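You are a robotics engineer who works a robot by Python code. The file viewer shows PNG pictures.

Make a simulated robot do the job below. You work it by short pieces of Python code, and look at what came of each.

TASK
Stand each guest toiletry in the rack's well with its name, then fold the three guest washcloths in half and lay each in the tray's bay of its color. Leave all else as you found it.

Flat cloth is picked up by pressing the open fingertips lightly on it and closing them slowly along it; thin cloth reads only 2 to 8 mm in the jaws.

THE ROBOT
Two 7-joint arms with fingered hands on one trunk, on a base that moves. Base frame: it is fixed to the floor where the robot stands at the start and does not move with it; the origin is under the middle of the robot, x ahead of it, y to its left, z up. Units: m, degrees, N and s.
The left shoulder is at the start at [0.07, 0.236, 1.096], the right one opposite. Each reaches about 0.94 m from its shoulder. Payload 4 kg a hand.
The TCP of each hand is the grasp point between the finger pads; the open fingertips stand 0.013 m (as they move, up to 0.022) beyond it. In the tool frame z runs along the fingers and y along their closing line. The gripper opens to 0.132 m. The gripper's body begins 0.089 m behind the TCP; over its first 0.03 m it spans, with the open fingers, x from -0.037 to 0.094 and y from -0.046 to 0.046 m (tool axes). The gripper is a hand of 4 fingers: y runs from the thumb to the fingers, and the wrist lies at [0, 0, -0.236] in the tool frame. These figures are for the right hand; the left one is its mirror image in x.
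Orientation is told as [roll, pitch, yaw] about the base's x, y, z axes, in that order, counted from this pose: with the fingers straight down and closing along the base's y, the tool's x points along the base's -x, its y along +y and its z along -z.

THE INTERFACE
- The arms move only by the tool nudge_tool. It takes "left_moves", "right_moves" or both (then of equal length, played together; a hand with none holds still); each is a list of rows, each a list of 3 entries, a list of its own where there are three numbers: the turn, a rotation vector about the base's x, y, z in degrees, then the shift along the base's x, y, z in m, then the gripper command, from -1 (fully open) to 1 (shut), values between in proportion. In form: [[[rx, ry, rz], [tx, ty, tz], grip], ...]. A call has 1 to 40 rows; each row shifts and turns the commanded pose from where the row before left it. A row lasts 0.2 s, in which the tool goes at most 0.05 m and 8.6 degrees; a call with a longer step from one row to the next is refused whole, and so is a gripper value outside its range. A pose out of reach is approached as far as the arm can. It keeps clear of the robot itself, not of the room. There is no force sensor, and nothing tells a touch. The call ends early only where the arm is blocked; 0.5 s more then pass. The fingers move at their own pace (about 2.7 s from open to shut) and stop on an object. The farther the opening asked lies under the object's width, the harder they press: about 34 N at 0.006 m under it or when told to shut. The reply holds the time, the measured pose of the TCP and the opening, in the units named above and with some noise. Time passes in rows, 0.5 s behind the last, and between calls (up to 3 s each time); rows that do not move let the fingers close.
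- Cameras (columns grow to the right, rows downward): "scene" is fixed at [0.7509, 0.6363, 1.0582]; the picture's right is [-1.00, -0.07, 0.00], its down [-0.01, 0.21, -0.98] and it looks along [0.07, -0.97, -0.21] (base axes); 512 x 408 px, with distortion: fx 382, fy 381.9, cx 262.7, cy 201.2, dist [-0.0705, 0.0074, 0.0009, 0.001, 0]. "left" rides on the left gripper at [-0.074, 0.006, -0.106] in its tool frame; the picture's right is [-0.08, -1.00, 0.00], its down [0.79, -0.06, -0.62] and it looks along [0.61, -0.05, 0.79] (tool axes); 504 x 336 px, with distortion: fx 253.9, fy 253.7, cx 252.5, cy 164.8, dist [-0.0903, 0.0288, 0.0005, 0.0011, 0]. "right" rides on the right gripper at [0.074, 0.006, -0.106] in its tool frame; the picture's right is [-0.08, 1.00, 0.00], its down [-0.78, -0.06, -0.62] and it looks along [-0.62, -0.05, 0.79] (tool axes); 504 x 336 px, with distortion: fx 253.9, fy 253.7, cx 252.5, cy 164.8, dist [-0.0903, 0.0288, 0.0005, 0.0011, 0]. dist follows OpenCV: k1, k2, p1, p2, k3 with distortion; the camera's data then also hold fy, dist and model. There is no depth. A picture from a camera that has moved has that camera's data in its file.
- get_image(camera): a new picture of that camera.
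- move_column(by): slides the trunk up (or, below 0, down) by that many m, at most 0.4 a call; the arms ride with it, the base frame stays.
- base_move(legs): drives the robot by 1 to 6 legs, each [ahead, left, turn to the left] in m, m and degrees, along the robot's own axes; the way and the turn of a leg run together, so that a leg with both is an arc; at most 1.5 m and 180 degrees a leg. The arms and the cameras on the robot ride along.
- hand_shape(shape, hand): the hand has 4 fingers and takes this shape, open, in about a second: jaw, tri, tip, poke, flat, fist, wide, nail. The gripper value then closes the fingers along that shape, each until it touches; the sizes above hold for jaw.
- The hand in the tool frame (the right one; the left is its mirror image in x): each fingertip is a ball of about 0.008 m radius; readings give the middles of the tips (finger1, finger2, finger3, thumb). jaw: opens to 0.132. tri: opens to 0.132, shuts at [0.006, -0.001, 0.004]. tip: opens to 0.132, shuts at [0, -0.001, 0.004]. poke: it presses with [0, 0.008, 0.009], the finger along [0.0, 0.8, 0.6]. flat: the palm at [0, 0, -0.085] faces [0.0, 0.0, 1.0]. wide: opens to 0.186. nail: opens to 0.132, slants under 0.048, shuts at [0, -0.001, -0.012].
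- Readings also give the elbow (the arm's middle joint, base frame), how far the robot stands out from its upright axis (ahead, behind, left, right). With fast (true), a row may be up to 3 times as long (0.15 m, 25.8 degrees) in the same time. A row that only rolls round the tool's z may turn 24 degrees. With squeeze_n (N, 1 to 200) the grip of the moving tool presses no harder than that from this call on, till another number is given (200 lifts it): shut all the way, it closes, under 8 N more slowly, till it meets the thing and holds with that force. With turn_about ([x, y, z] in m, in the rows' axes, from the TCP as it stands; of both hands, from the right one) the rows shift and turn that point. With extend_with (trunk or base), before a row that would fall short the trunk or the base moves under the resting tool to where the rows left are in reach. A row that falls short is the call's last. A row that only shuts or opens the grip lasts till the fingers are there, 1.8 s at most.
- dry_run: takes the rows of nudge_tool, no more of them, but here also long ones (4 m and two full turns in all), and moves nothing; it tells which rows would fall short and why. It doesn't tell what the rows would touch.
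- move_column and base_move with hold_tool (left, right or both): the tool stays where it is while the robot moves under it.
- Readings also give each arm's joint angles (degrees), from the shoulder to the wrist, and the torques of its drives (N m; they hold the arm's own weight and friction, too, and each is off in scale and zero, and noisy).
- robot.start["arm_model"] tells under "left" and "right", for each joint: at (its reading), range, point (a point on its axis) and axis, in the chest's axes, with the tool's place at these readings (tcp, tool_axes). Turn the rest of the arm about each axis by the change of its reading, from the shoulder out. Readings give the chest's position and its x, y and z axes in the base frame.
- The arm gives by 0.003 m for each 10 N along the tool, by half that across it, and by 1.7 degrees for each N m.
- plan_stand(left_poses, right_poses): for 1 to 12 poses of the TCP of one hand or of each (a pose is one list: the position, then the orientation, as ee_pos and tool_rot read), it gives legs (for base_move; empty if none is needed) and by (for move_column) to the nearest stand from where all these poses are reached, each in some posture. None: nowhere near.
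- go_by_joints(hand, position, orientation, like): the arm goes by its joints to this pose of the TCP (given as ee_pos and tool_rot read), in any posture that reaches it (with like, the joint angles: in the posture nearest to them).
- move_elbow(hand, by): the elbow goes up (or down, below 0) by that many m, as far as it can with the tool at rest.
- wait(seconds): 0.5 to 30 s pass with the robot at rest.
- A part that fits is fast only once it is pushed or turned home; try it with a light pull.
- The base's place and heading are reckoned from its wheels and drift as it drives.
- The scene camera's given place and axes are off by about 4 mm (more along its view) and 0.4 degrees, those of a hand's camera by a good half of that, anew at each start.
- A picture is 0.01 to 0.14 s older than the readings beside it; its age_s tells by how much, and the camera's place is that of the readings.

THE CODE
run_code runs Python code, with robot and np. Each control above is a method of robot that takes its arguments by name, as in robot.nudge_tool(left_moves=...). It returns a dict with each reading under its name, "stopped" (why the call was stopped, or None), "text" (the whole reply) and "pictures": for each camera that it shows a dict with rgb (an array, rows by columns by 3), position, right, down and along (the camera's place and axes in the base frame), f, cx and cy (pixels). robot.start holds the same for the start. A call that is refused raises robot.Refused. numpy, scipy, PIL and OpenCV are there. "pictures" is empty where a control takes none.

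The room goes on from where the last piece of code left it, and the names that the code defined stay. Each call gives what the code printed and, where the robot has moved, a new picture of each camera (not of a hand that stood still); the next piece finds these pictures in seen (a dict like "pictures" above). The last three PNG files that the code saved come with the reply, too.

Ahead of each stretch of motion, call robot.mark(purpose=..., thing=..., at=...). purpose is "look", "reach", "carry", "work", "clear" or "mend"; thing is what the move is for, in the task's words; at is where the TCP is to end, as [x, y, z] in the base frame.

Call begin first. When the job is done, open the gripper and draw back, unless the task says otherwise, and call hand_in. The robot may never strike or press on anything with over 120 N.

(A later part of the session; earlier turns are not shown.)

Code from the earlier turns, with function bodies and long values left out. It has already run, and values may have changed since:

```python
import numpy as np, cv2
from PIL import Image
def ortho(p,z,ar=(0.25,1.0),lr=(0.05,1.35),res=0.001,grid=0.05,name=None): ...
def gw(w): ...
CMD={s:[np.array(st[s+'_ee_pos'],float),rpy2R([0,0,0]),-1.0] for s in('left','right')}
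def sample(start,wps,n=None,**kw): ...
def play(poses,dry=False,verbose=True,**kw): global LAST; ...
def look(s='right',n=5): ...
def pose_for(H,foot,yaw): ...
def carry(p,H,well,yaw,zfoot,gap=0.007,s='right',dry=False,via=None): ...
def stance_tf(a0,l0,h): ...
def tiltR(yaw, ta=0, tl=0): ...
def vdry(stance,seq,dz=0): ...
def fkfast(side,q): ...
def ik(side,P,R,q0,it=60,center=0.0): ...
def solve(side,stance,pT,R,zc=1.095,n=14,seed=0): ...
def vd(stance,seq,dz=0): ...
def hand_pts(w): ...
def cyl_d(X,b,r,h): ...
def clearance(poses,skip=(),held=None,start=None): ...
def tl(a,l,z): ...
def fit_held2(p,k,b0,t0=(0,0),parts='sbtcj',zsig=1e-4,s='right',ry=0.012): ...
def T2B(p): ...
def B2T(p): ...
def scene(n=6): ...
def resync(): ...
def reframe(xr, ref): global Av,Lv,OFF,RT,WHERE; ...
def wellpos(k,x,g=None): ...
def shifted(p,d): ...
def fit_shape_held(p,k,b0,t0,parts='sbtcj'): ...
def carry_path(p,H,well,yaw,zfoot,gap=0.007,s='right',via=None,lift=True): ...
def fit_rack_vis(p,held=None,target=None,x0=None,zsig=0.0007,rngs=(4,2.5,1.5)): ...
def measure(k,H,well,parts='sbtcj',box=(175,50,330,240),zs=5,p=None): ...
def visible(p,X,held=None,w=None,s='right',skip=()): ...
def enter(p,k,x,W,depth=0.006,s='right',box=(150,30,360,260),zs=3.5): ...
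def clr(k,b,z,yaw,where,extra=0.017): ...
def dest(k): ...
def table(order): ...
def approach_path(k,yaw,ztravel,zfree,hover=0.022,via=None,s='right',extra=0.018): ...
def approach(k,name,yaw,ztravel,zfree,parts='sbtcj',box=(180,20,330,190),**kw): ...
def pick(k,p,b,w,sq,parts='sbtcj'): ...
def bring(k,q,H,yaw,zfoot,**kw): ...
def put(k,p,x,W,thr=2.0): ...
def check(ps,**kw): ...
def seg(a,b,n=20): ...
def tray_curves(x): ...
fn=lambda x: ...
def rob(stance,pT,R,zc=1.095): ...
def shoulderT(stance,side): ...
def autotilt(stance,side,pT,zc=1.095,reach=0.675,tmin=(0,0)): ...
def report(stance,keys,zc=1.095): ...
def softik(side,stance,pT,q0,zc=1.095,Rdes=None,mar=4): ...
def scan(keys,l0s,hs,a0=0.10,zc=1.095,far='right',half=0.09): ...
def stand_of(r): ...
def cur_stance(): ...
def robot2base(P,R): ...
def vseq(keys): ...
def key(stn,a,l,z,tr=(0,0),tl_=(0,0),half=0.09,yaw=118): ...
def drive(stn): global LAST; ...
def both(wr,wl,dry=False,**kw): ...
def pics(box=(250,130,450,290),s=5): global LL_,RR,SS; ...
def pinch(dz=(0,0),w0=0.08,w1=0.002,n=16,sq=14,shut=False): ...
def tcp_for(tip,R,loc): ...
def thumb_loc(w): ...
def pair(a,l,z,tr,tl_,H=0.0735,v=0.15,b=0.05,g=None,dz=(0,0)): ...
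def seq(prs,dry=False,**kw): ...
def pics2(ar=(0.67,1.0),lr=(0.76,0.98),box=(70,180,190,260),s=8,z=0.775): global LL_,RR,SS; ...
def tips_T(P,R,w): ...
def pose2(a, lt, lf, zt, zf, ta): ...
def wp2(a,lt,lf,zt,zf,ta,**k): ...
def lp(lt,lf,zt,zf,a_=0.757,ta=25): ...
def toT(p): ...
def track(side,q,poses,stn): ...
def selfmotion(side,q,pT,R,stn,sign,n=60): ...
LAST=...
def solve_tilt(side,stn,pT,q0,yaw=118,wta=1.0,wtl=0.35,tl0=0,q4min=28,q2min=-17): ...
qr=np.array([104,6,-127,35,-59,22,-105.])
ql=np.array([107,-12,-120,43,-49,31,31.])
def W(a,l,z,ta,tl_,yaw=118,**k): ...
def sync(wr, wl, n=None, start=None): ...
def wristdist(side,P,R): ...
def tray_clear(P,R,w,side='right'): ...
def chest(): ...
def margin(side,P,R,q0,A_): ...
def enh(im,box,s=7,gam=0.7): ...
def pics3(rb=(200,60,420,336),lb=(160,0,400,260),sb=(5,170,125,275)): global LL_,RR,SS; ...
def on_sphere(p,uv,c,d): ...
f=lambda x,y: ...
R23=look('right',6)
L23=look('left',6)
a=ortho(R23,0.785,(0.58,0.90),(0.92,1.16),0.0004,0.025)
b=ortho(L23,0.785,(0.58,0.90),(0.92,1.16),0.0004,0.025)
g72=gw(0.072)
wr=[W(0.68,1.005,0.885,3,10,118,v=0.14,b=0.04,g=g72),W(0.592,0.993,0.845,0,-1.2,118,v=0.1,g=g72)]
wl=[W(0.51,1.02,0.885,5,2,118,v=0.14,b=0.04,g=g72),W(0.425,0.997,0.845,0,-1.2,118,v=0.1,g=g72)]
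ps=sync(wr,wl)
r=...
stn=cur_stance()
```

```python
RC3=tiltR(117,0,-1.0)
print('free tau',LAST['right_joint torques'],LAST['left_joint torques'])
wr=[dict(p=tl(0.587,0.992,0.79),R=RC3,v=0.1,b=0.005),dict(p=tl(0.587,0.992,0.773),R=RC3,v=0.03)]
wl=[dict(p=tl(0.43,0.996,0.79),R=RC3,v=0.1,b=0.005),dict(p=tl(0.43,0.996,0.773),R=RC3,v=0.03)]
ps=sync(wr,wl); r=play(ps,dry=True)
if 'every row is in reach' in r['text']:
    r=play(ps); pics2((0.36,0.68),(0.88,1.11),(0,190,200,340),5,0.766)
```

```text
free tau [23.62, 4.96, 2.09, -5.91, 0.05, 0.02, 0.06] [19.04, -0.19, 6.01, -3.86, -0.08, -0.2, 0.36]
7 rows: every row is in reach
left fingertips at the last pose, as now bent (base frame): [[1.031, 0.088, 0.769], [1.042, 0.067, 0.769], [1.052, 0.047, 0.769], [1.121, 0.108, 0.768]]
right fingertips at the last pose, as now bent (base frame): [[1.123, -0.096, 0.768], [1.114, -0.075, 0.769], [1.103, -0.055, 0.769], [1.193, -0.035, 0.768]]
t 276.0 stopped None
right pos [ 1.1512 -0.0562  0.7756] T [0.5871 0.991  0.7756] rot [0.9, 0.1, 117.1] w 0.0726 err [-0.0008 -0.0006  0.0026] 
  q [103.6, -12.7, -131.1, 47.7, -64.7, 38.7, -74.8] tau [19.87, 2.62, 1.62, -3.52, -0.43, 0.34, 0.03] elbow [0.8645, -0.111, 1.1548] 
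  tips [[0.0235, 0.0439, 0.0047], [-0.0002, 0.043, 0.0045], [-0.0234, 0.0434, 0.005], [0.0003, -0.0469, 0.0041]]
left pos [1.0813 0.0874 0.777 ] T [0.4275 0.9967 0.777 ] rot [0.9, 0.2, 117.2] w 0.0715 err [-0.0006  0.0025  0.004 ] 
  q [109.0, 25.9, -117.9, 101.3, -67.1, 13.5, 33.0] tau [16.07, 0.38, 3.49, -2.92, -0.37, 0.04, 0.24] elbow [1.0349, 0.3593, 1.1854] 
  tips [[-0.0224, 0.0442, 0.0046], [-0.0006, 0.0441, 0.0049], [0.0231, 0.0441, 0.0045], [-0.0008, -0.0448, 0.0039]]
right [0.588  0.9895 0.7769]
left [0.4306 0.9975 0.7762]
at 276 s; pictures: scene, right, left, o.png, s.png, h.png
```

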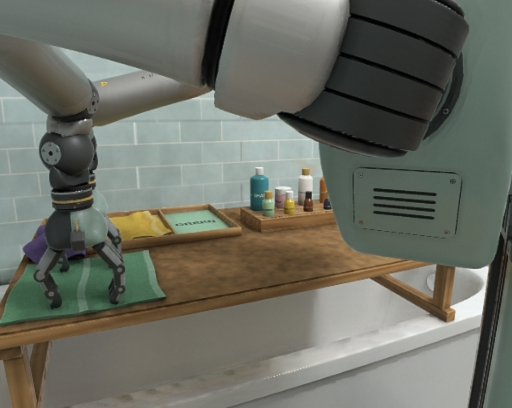

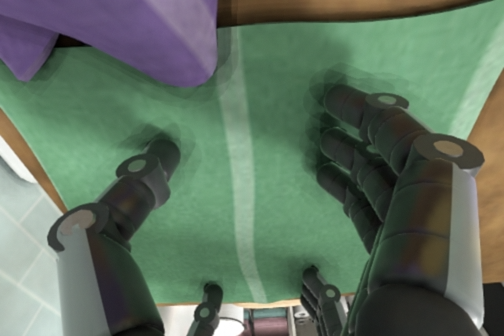

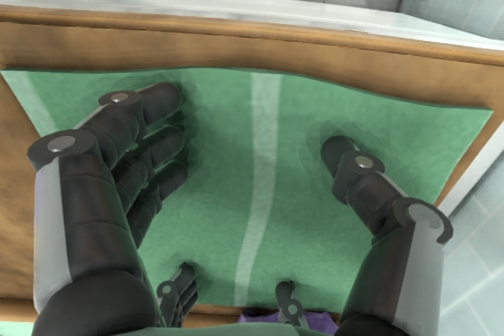

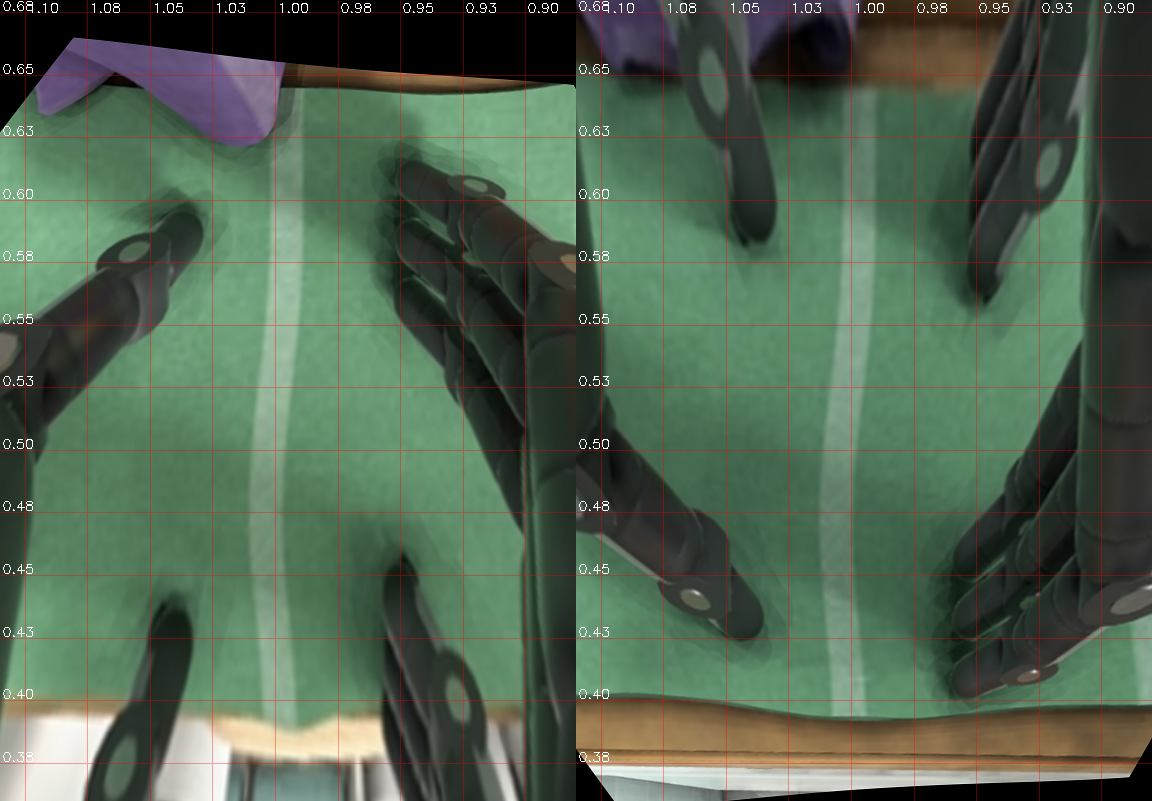

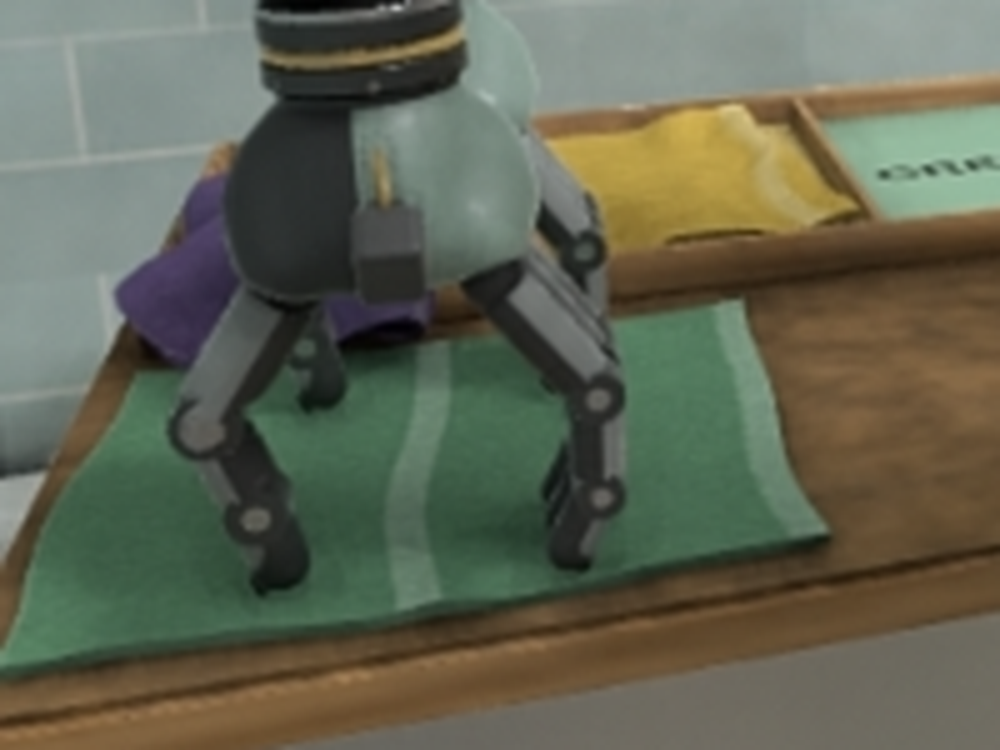

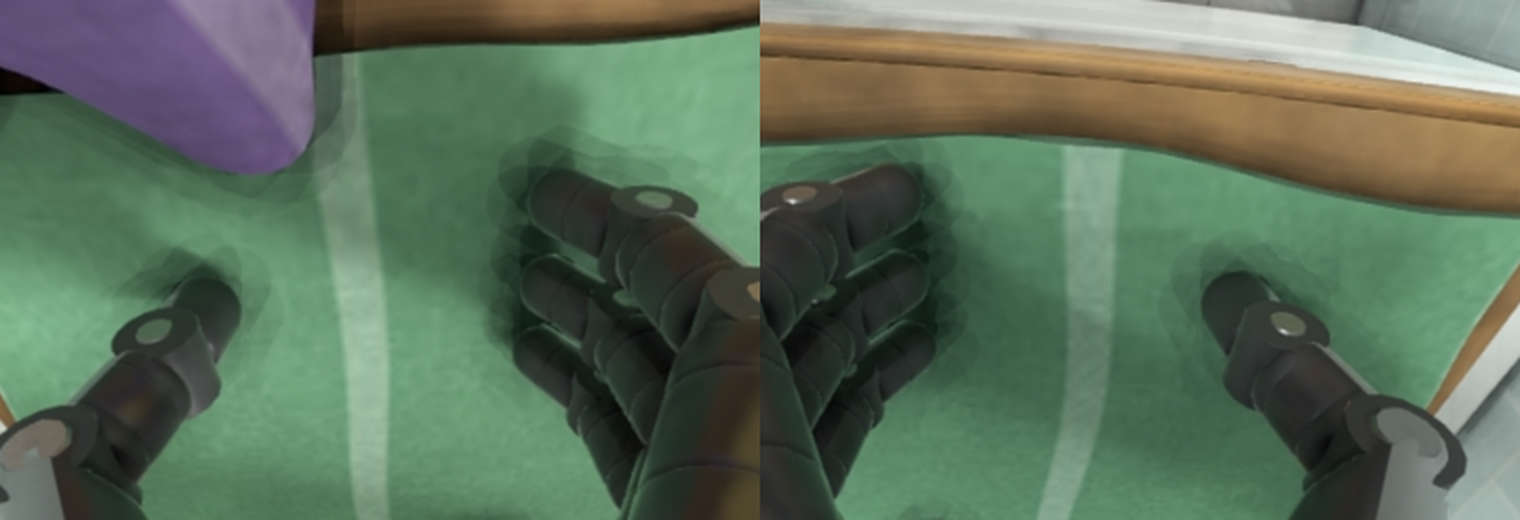

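```python
robot.mark(purpose='work',thing='green washcloth',at=[float(x) for x in tl(0.587,0.99,0.91)])
r=pinch(dz=(0,0),w0=0.072,w1=0.002,n=15,sq=14)
pics((0,210,180,340),5)
```

```text
t 280.6 stopped None
right pos [ 1.1494 -0.0567  0.7756] T [0.5867 0.9892 0.7756] rot [1.3, 0.0, 117.0] w 0.0126 err [-0.0026 -0.0011  0.0026] 
  q [103.4, -13.0, -131.5, 47.2, -64.9, 39.2, -75.0] tau [21.92, 2.65, 2.6, -5.1, 0.82, -0.3, 0.07] elbow [0.8657, -0.1111, 1.155] 
  tips [[0.0233, 0.0109, 0.0026], [0.0002, 0.0147, 0.005], [-0.0223, 0.0117, 0.0031], [-0.0003, -0.0077, 0.0003]]
left pos [1.0801 0.0861 0.7748] T [0.4281 0.995  0.7748] rot [1.3, 0.2, 117.1] w 0.0121 err [-0.0018  0.0012  0.0018] 
  q [108.8, 25.9, -117.8, 101.1, -66.9, 13.7, 32.7] tau [18.04, 1.96, 3.39, -4.0, -0.95, -0.81, 0.33] elbow [1.0355, 0.3533, 1.1839] 
  tips [[-0.0228, 0.0107, 0.0029], [-0.0003, 0.015, 0.0041], [0.0238, 0.0125, 0.0039], [-0.0005, -0.0055, 0.0001]]
right [0.5866 0.9882 0.7766]
left [0.4294 0.9945 0.7751]
at 281 s; pictures: scene, right, left, s.png, r.png, l.png
```

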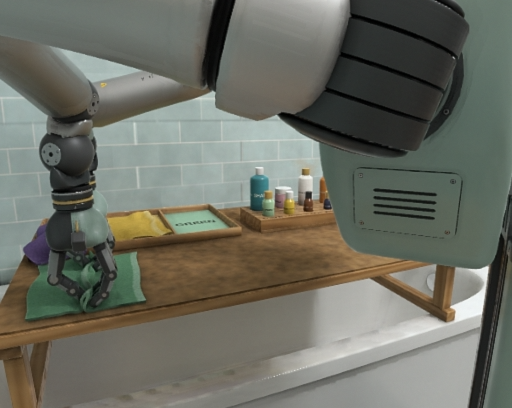

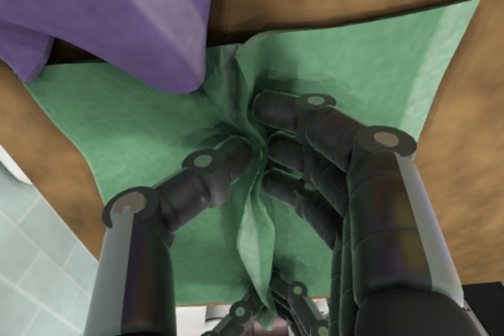

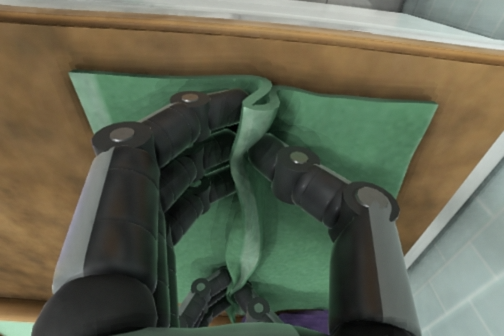

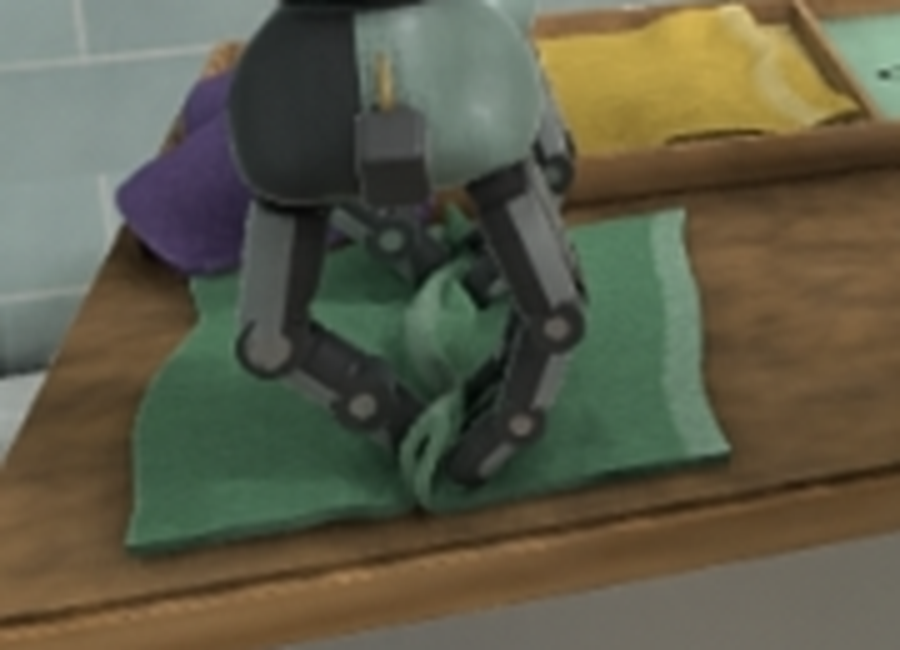

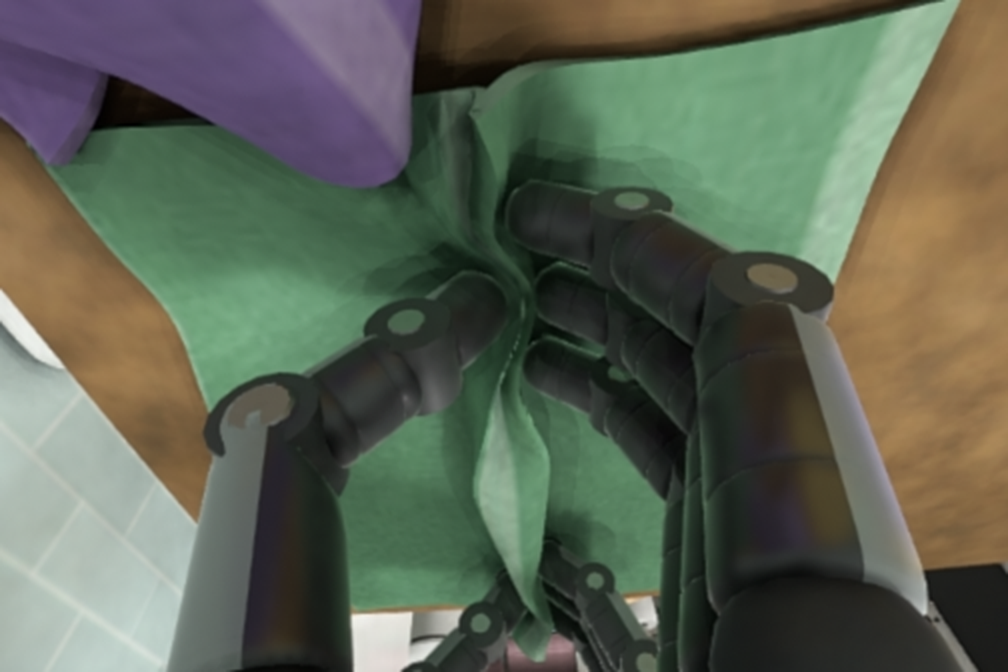

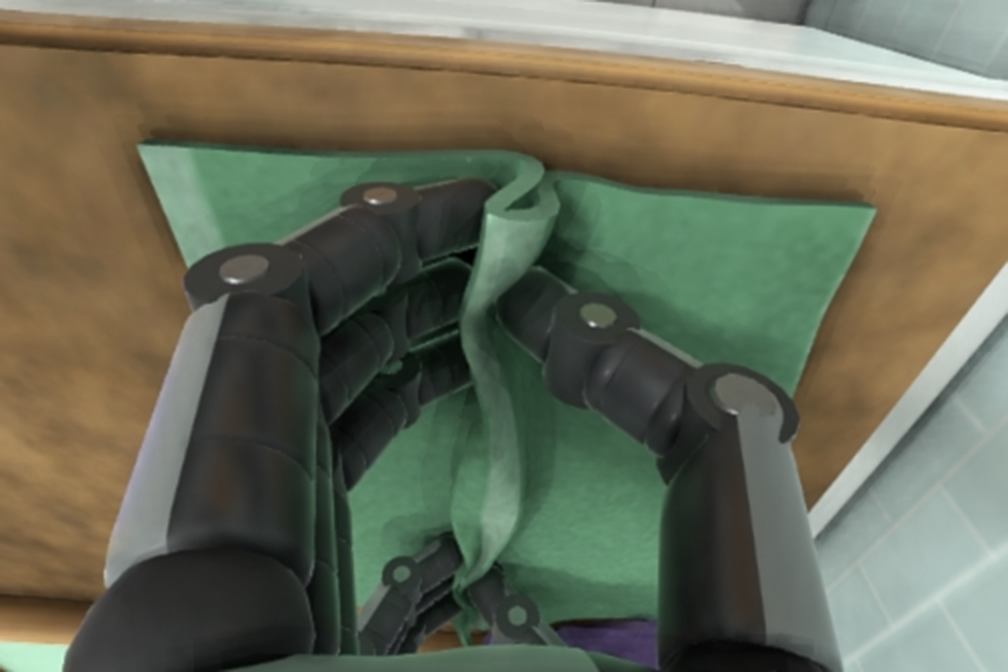

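```python
Rz_=look('right',8);Lz_=look('left',8);Sz_=scene(6)
Image.fromarray(np.hstack([enh(Rz_['rgb'],(195,30,305,240),5,0.55),enh(Lz_['rgb'],(195,231,305,336),10,0.55)[:, 200:800]])).save('h.png')
a=ortho(Rz_,0.766,(0.36,0.68),(0.86,1.13),0.0005,0.025); b=ortho(Lz_,0.766,(0.36,0.68),(0.86,1.13),0.0005,0.025)
Image.fromarray(np.hstack([a,b])).save('o.png')
Image.fromarray(enh(Sz_['rgb'],(55,240,125,320),12,0.55)).save('s.png')
```

```text
at 281 s; pictures: h.png, o.png, s.png
```

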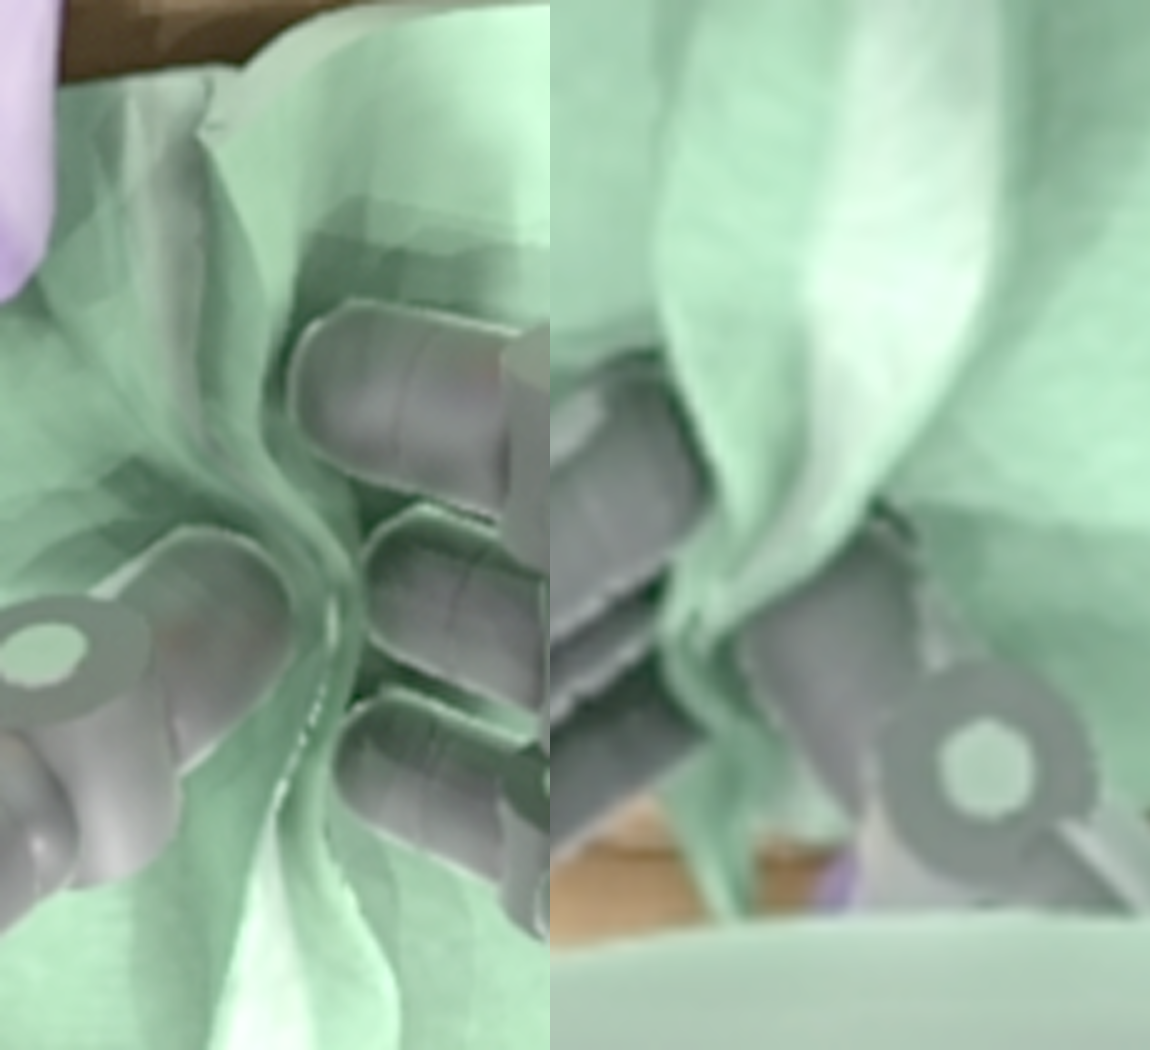

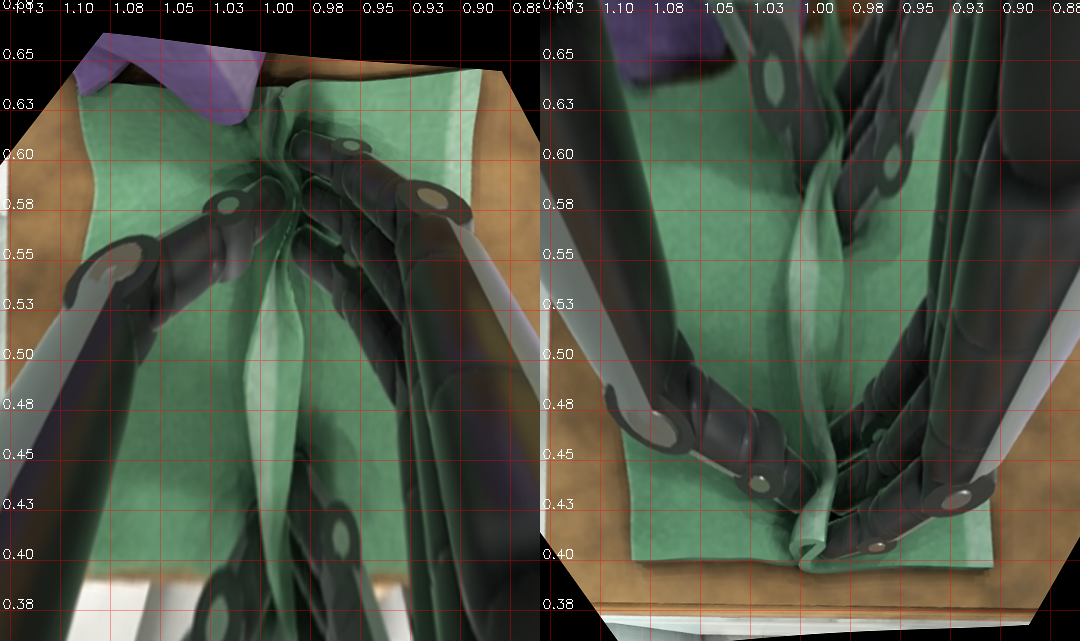

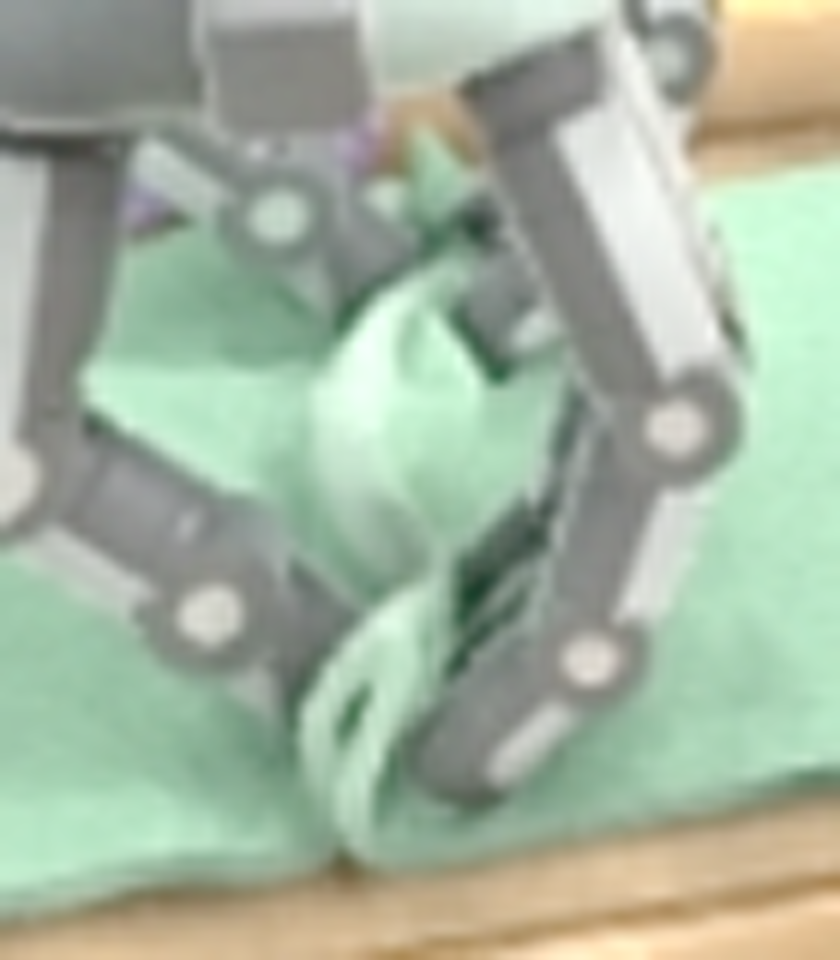

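```python
robot.mark(purpose='mend',thing='green washcloth',at=[float(x) for x in tl(0.587,0.992,0.775)])
N=8; PR,RRr,_=CMD['right']; PL,RL,gL=CMD['left']
ps={'right':[[PR,RRr,gw(0.008+(0.056-0.008)*k/N)] for k in range(1,N+1)],'left':[[PL+[0,0,0.015*k/N],RL,gL] for k in range(1,N+1)]}
r=play(ps)
pics((0,210,180,340),5)
```

```text
t 282.7 stopped None
right pos [ 1.1521 -0.0548  0.7762] T [0.5863 0.9924 0.7762] rot [1.1, 0.1, 117.0] w 0.0661 err [0.0001 0.0008 0.0032] 
  q [103.5, -13.0, -131.2, 47.3, -64.8, 39.1, -74.8] tau [19.86, 3.21, 0.97, -4.15, -0.49, -0.09, -0.01] elbow [0.8656, -0.1091, 1.1526] 
  tips [[0.0233, 0.0411, 0.0055], [0.0002, 0.0402, 0.0046], [-0.0237, 0.0409, 0.006], [0.0004, -0.0427, 0.0032]]
left pos [1.0809 0.0855 0.7882] T [0.429  0.9954 0.7882] rot [1.1, 0.1, 117.2] w 0.0083 err [-0.001   0.0006  0.0002] 
  q [110.0, 26.0, -117.1, 101.5, -68.2, 14.7, 33.0] tau [19.48, 0.84, 5.46, -2.92, -0.7, 0.01, 0.32] elbow [1.0323, 0.3589, 1.1931] 
  tips [[-0.0233, 0.0072, 0.0034], [-0.0005, 0.0141, 0.005], [0.023, 0.0091, 0.0024], [0.0004, -0.0063, 0.0007]]
right [0.5876 0.9886 0.7759]
left [0.4302 0.996  0.7879]
at 283 s; pictures: scene, right, left, s.png, r.png, l.png
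```

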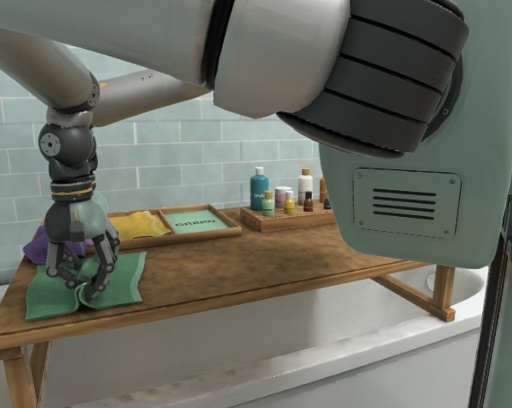

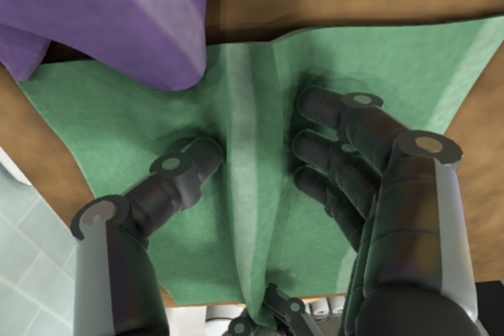

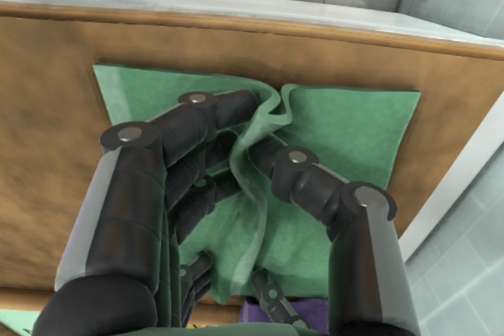

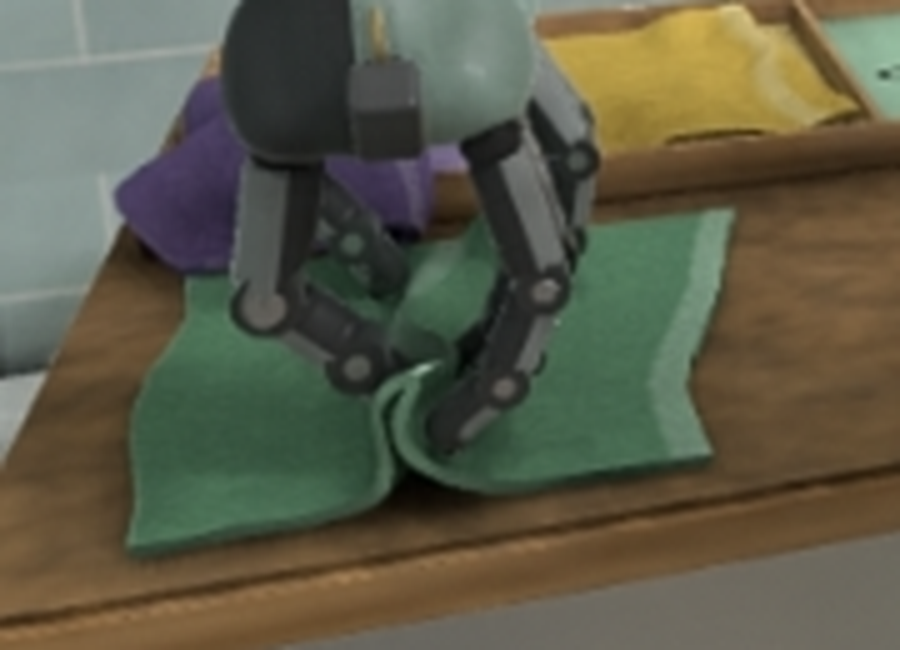

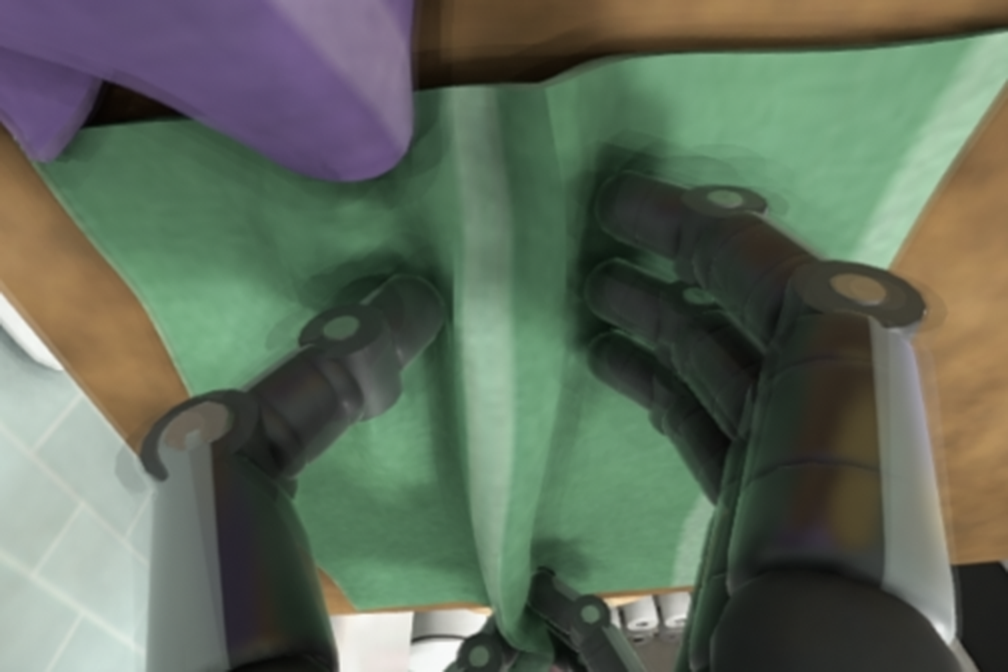

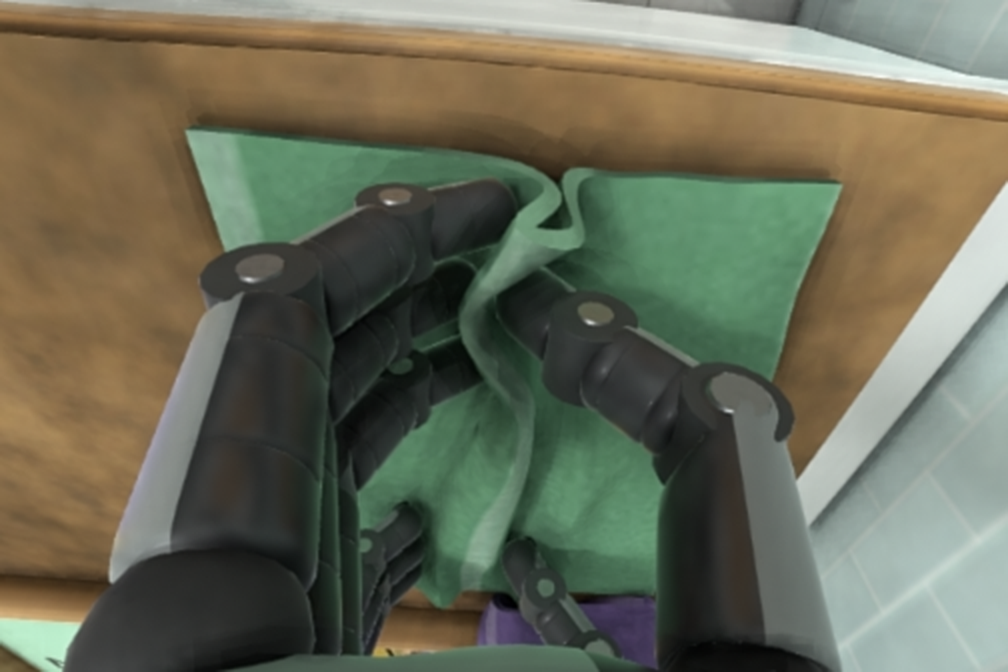

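```python
x=robot.get_image(camera='right'); print([k for k in x.keys()]); print(x['text'][:900])
pics((0,210,180,340),5)
```

```text
['stopped', 'text', 'taken', 'pictures']
taken
right [0.5876 0.9886 0.7759]
left [0.4302 0.996  0.7879]
at 283 s; pictures: s.png, r.png, l.png
```

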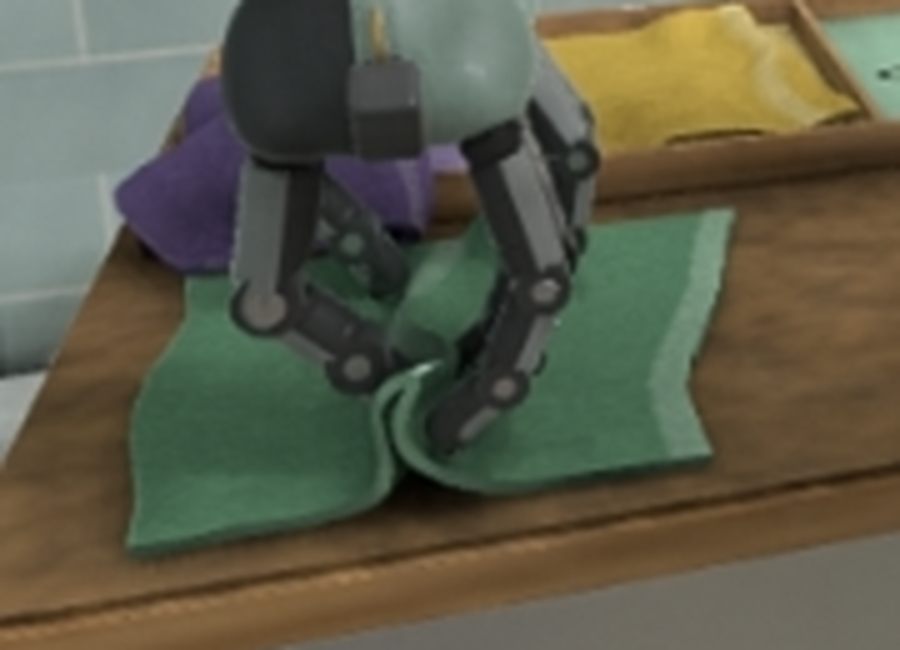

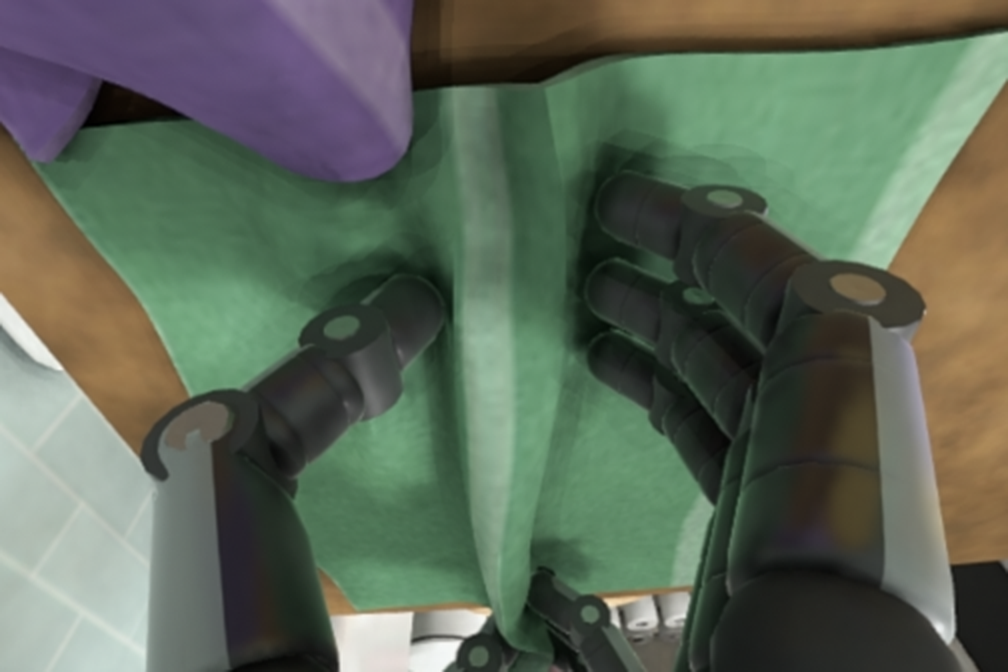

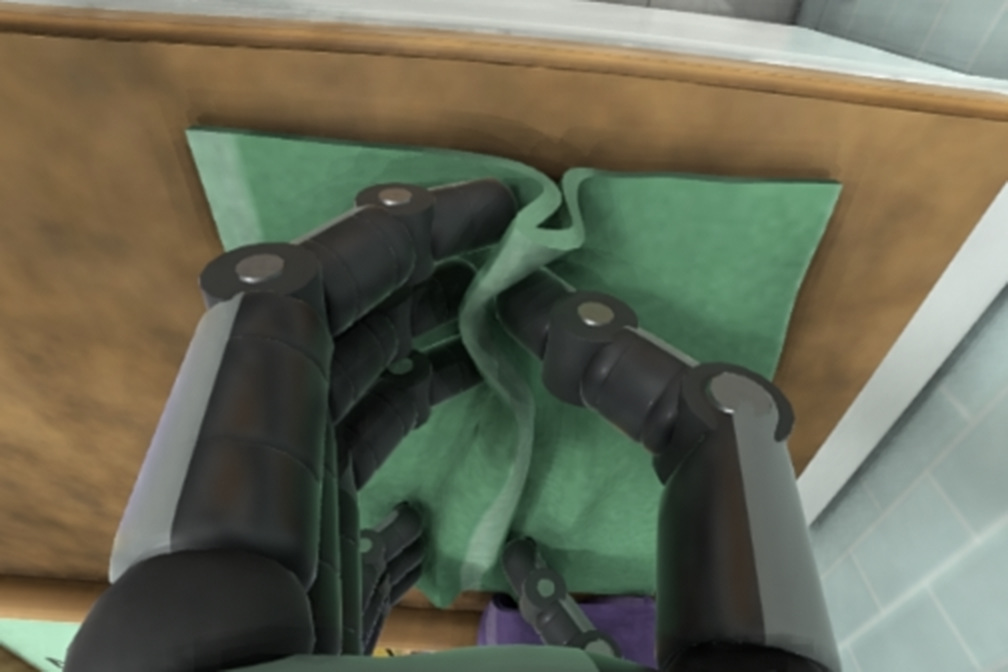

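```python
a=ortho(RR,0.766,(0.50,0.68),(0.86,1.13),0.0003,0.025); Image.fromarray(a).save('o.png')
Image.fromarray(np.hstack([enh(RR['rgb'],(195,30,325,240),5,0.55),enh(LL_['rgb'],(185,231,305,336),10,0.55)[:, 100:900]])).save('h.png')
```

```text
at 283 s; pictures: o.png, h.png
```

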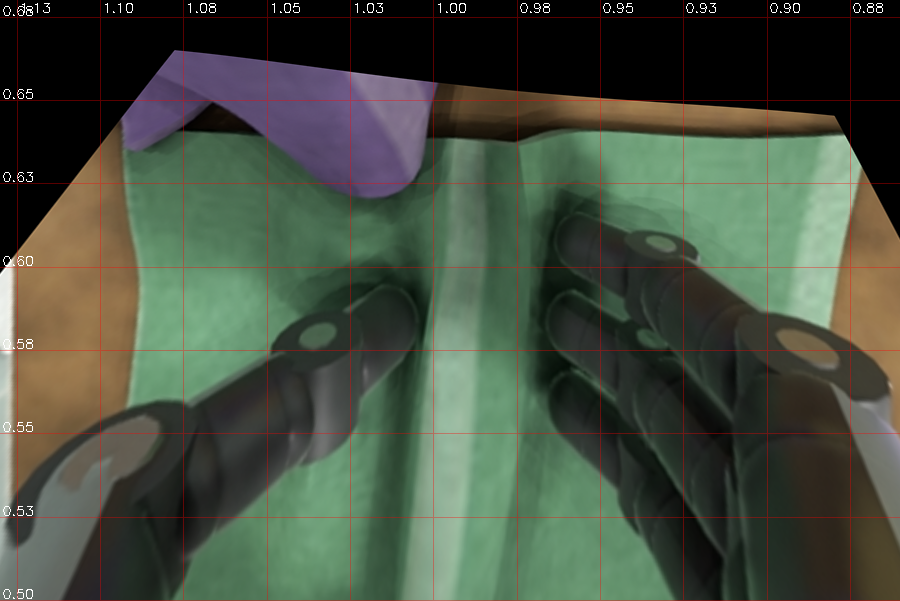

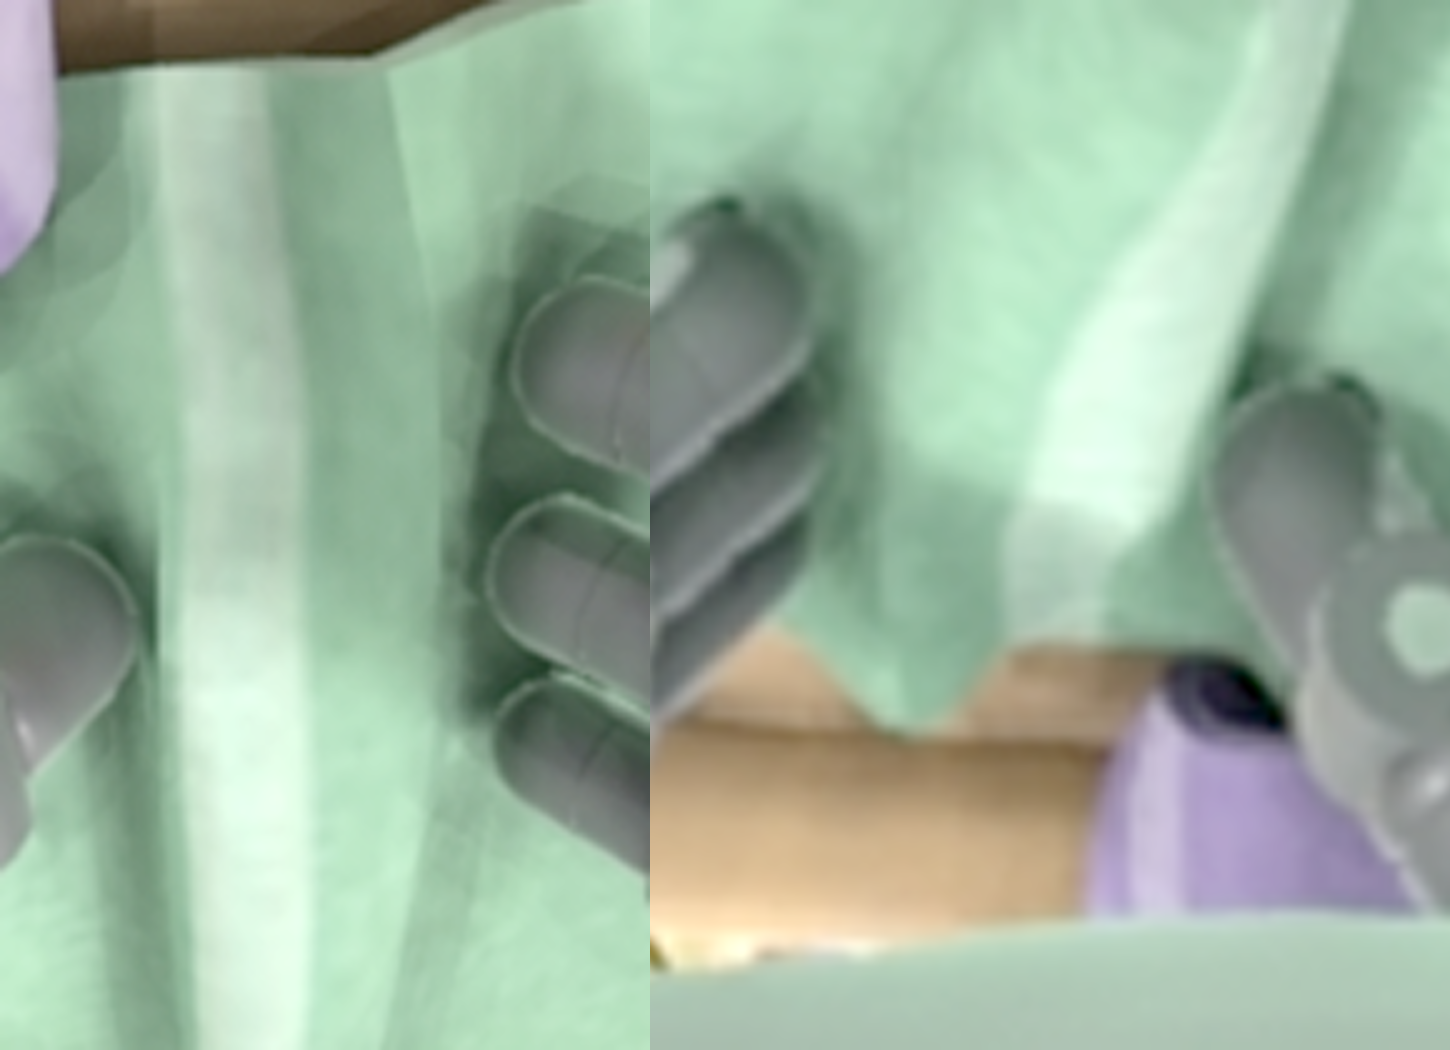

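```python
PL,RL,gL=CMD['left']; g46=gw(0.046)
pr=[[tl(0.587,0.991,0.782),RC3,gw(0.056)],[tl(0.578,0.990,0.784),RC3,g46],[tl(0.568,0.989,0.783),RC3,g46],[tl(0.567,0.989,0.777),RC3,g46],[tl(0.567,0.989,0.7735),RC3,g46]]
pr+=[[tl(0.567,0.989,0.7735),RC3,gw(w)] for w in(0.041,0.036,0.031)]
pl=[[PL+[0,0,0.012*min(k,4)/4],RL,gL] for k in range(1,len(pr)+1)]
r=play({'right':pr,'left':pl})
RR=look('right',5);LL_=look('left',5)
Image.fromarray(np.hstack([enh(RR['rgb'],(185,20,325,230),5,0.55),enh(LL_['rgb'],(185,231,305,336),10,0.55)[:, 200:900]])).save('h.png')
```

```text
t 286.0 stopped None
right pos [ 1.1366 -0.0404  0.7753] T [0.5663 0.9855 0.7753] rot [1.4, 0.0, 117.1] w 0.024 err [-0.0034 -0.001   0.0018] 
  q [104.4, -11.6, -127.8, 52.8, -65.6, 35.5, -71.8] tau [21.34, 1.84, 3.68, -5.02, 1.37, -0.3, 0.11] elbow [0.8646, -0.1185, 1.1606] 
  tips [[0.0235, 0.0213, 0.0042], [-0.0001, 0.0201, 0.0041], [-0.0233, 0.0204, 0.004], [0.0002, -0.0141, 0.0011]]
left pos [1.0791 0.0865 0.8008] T [0.4273 0.9943 0.8008] rot [0.9, 0.0, 117.3] w 0.0073 err [-0.0028  0.0016  0.0008] 
  q [111.1, 26.3, -116.3, 102.0, -69.3, 15.7, 33.2] tau [19.01, 0.78, 5.94, -3.72, -0.03, -0.14, 0.23] elbow [1.0313, 0.3614, 1.1969] 
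  tips [[-0.0233, 0.0072, 0.0034], [-0.0005, 0.0141, 0.005], [0.023, 0.0074, 0.0029], [0.0004, -0.0063, 0.0007]]
at 286 s; pictures: scene, right, left, h.png
```

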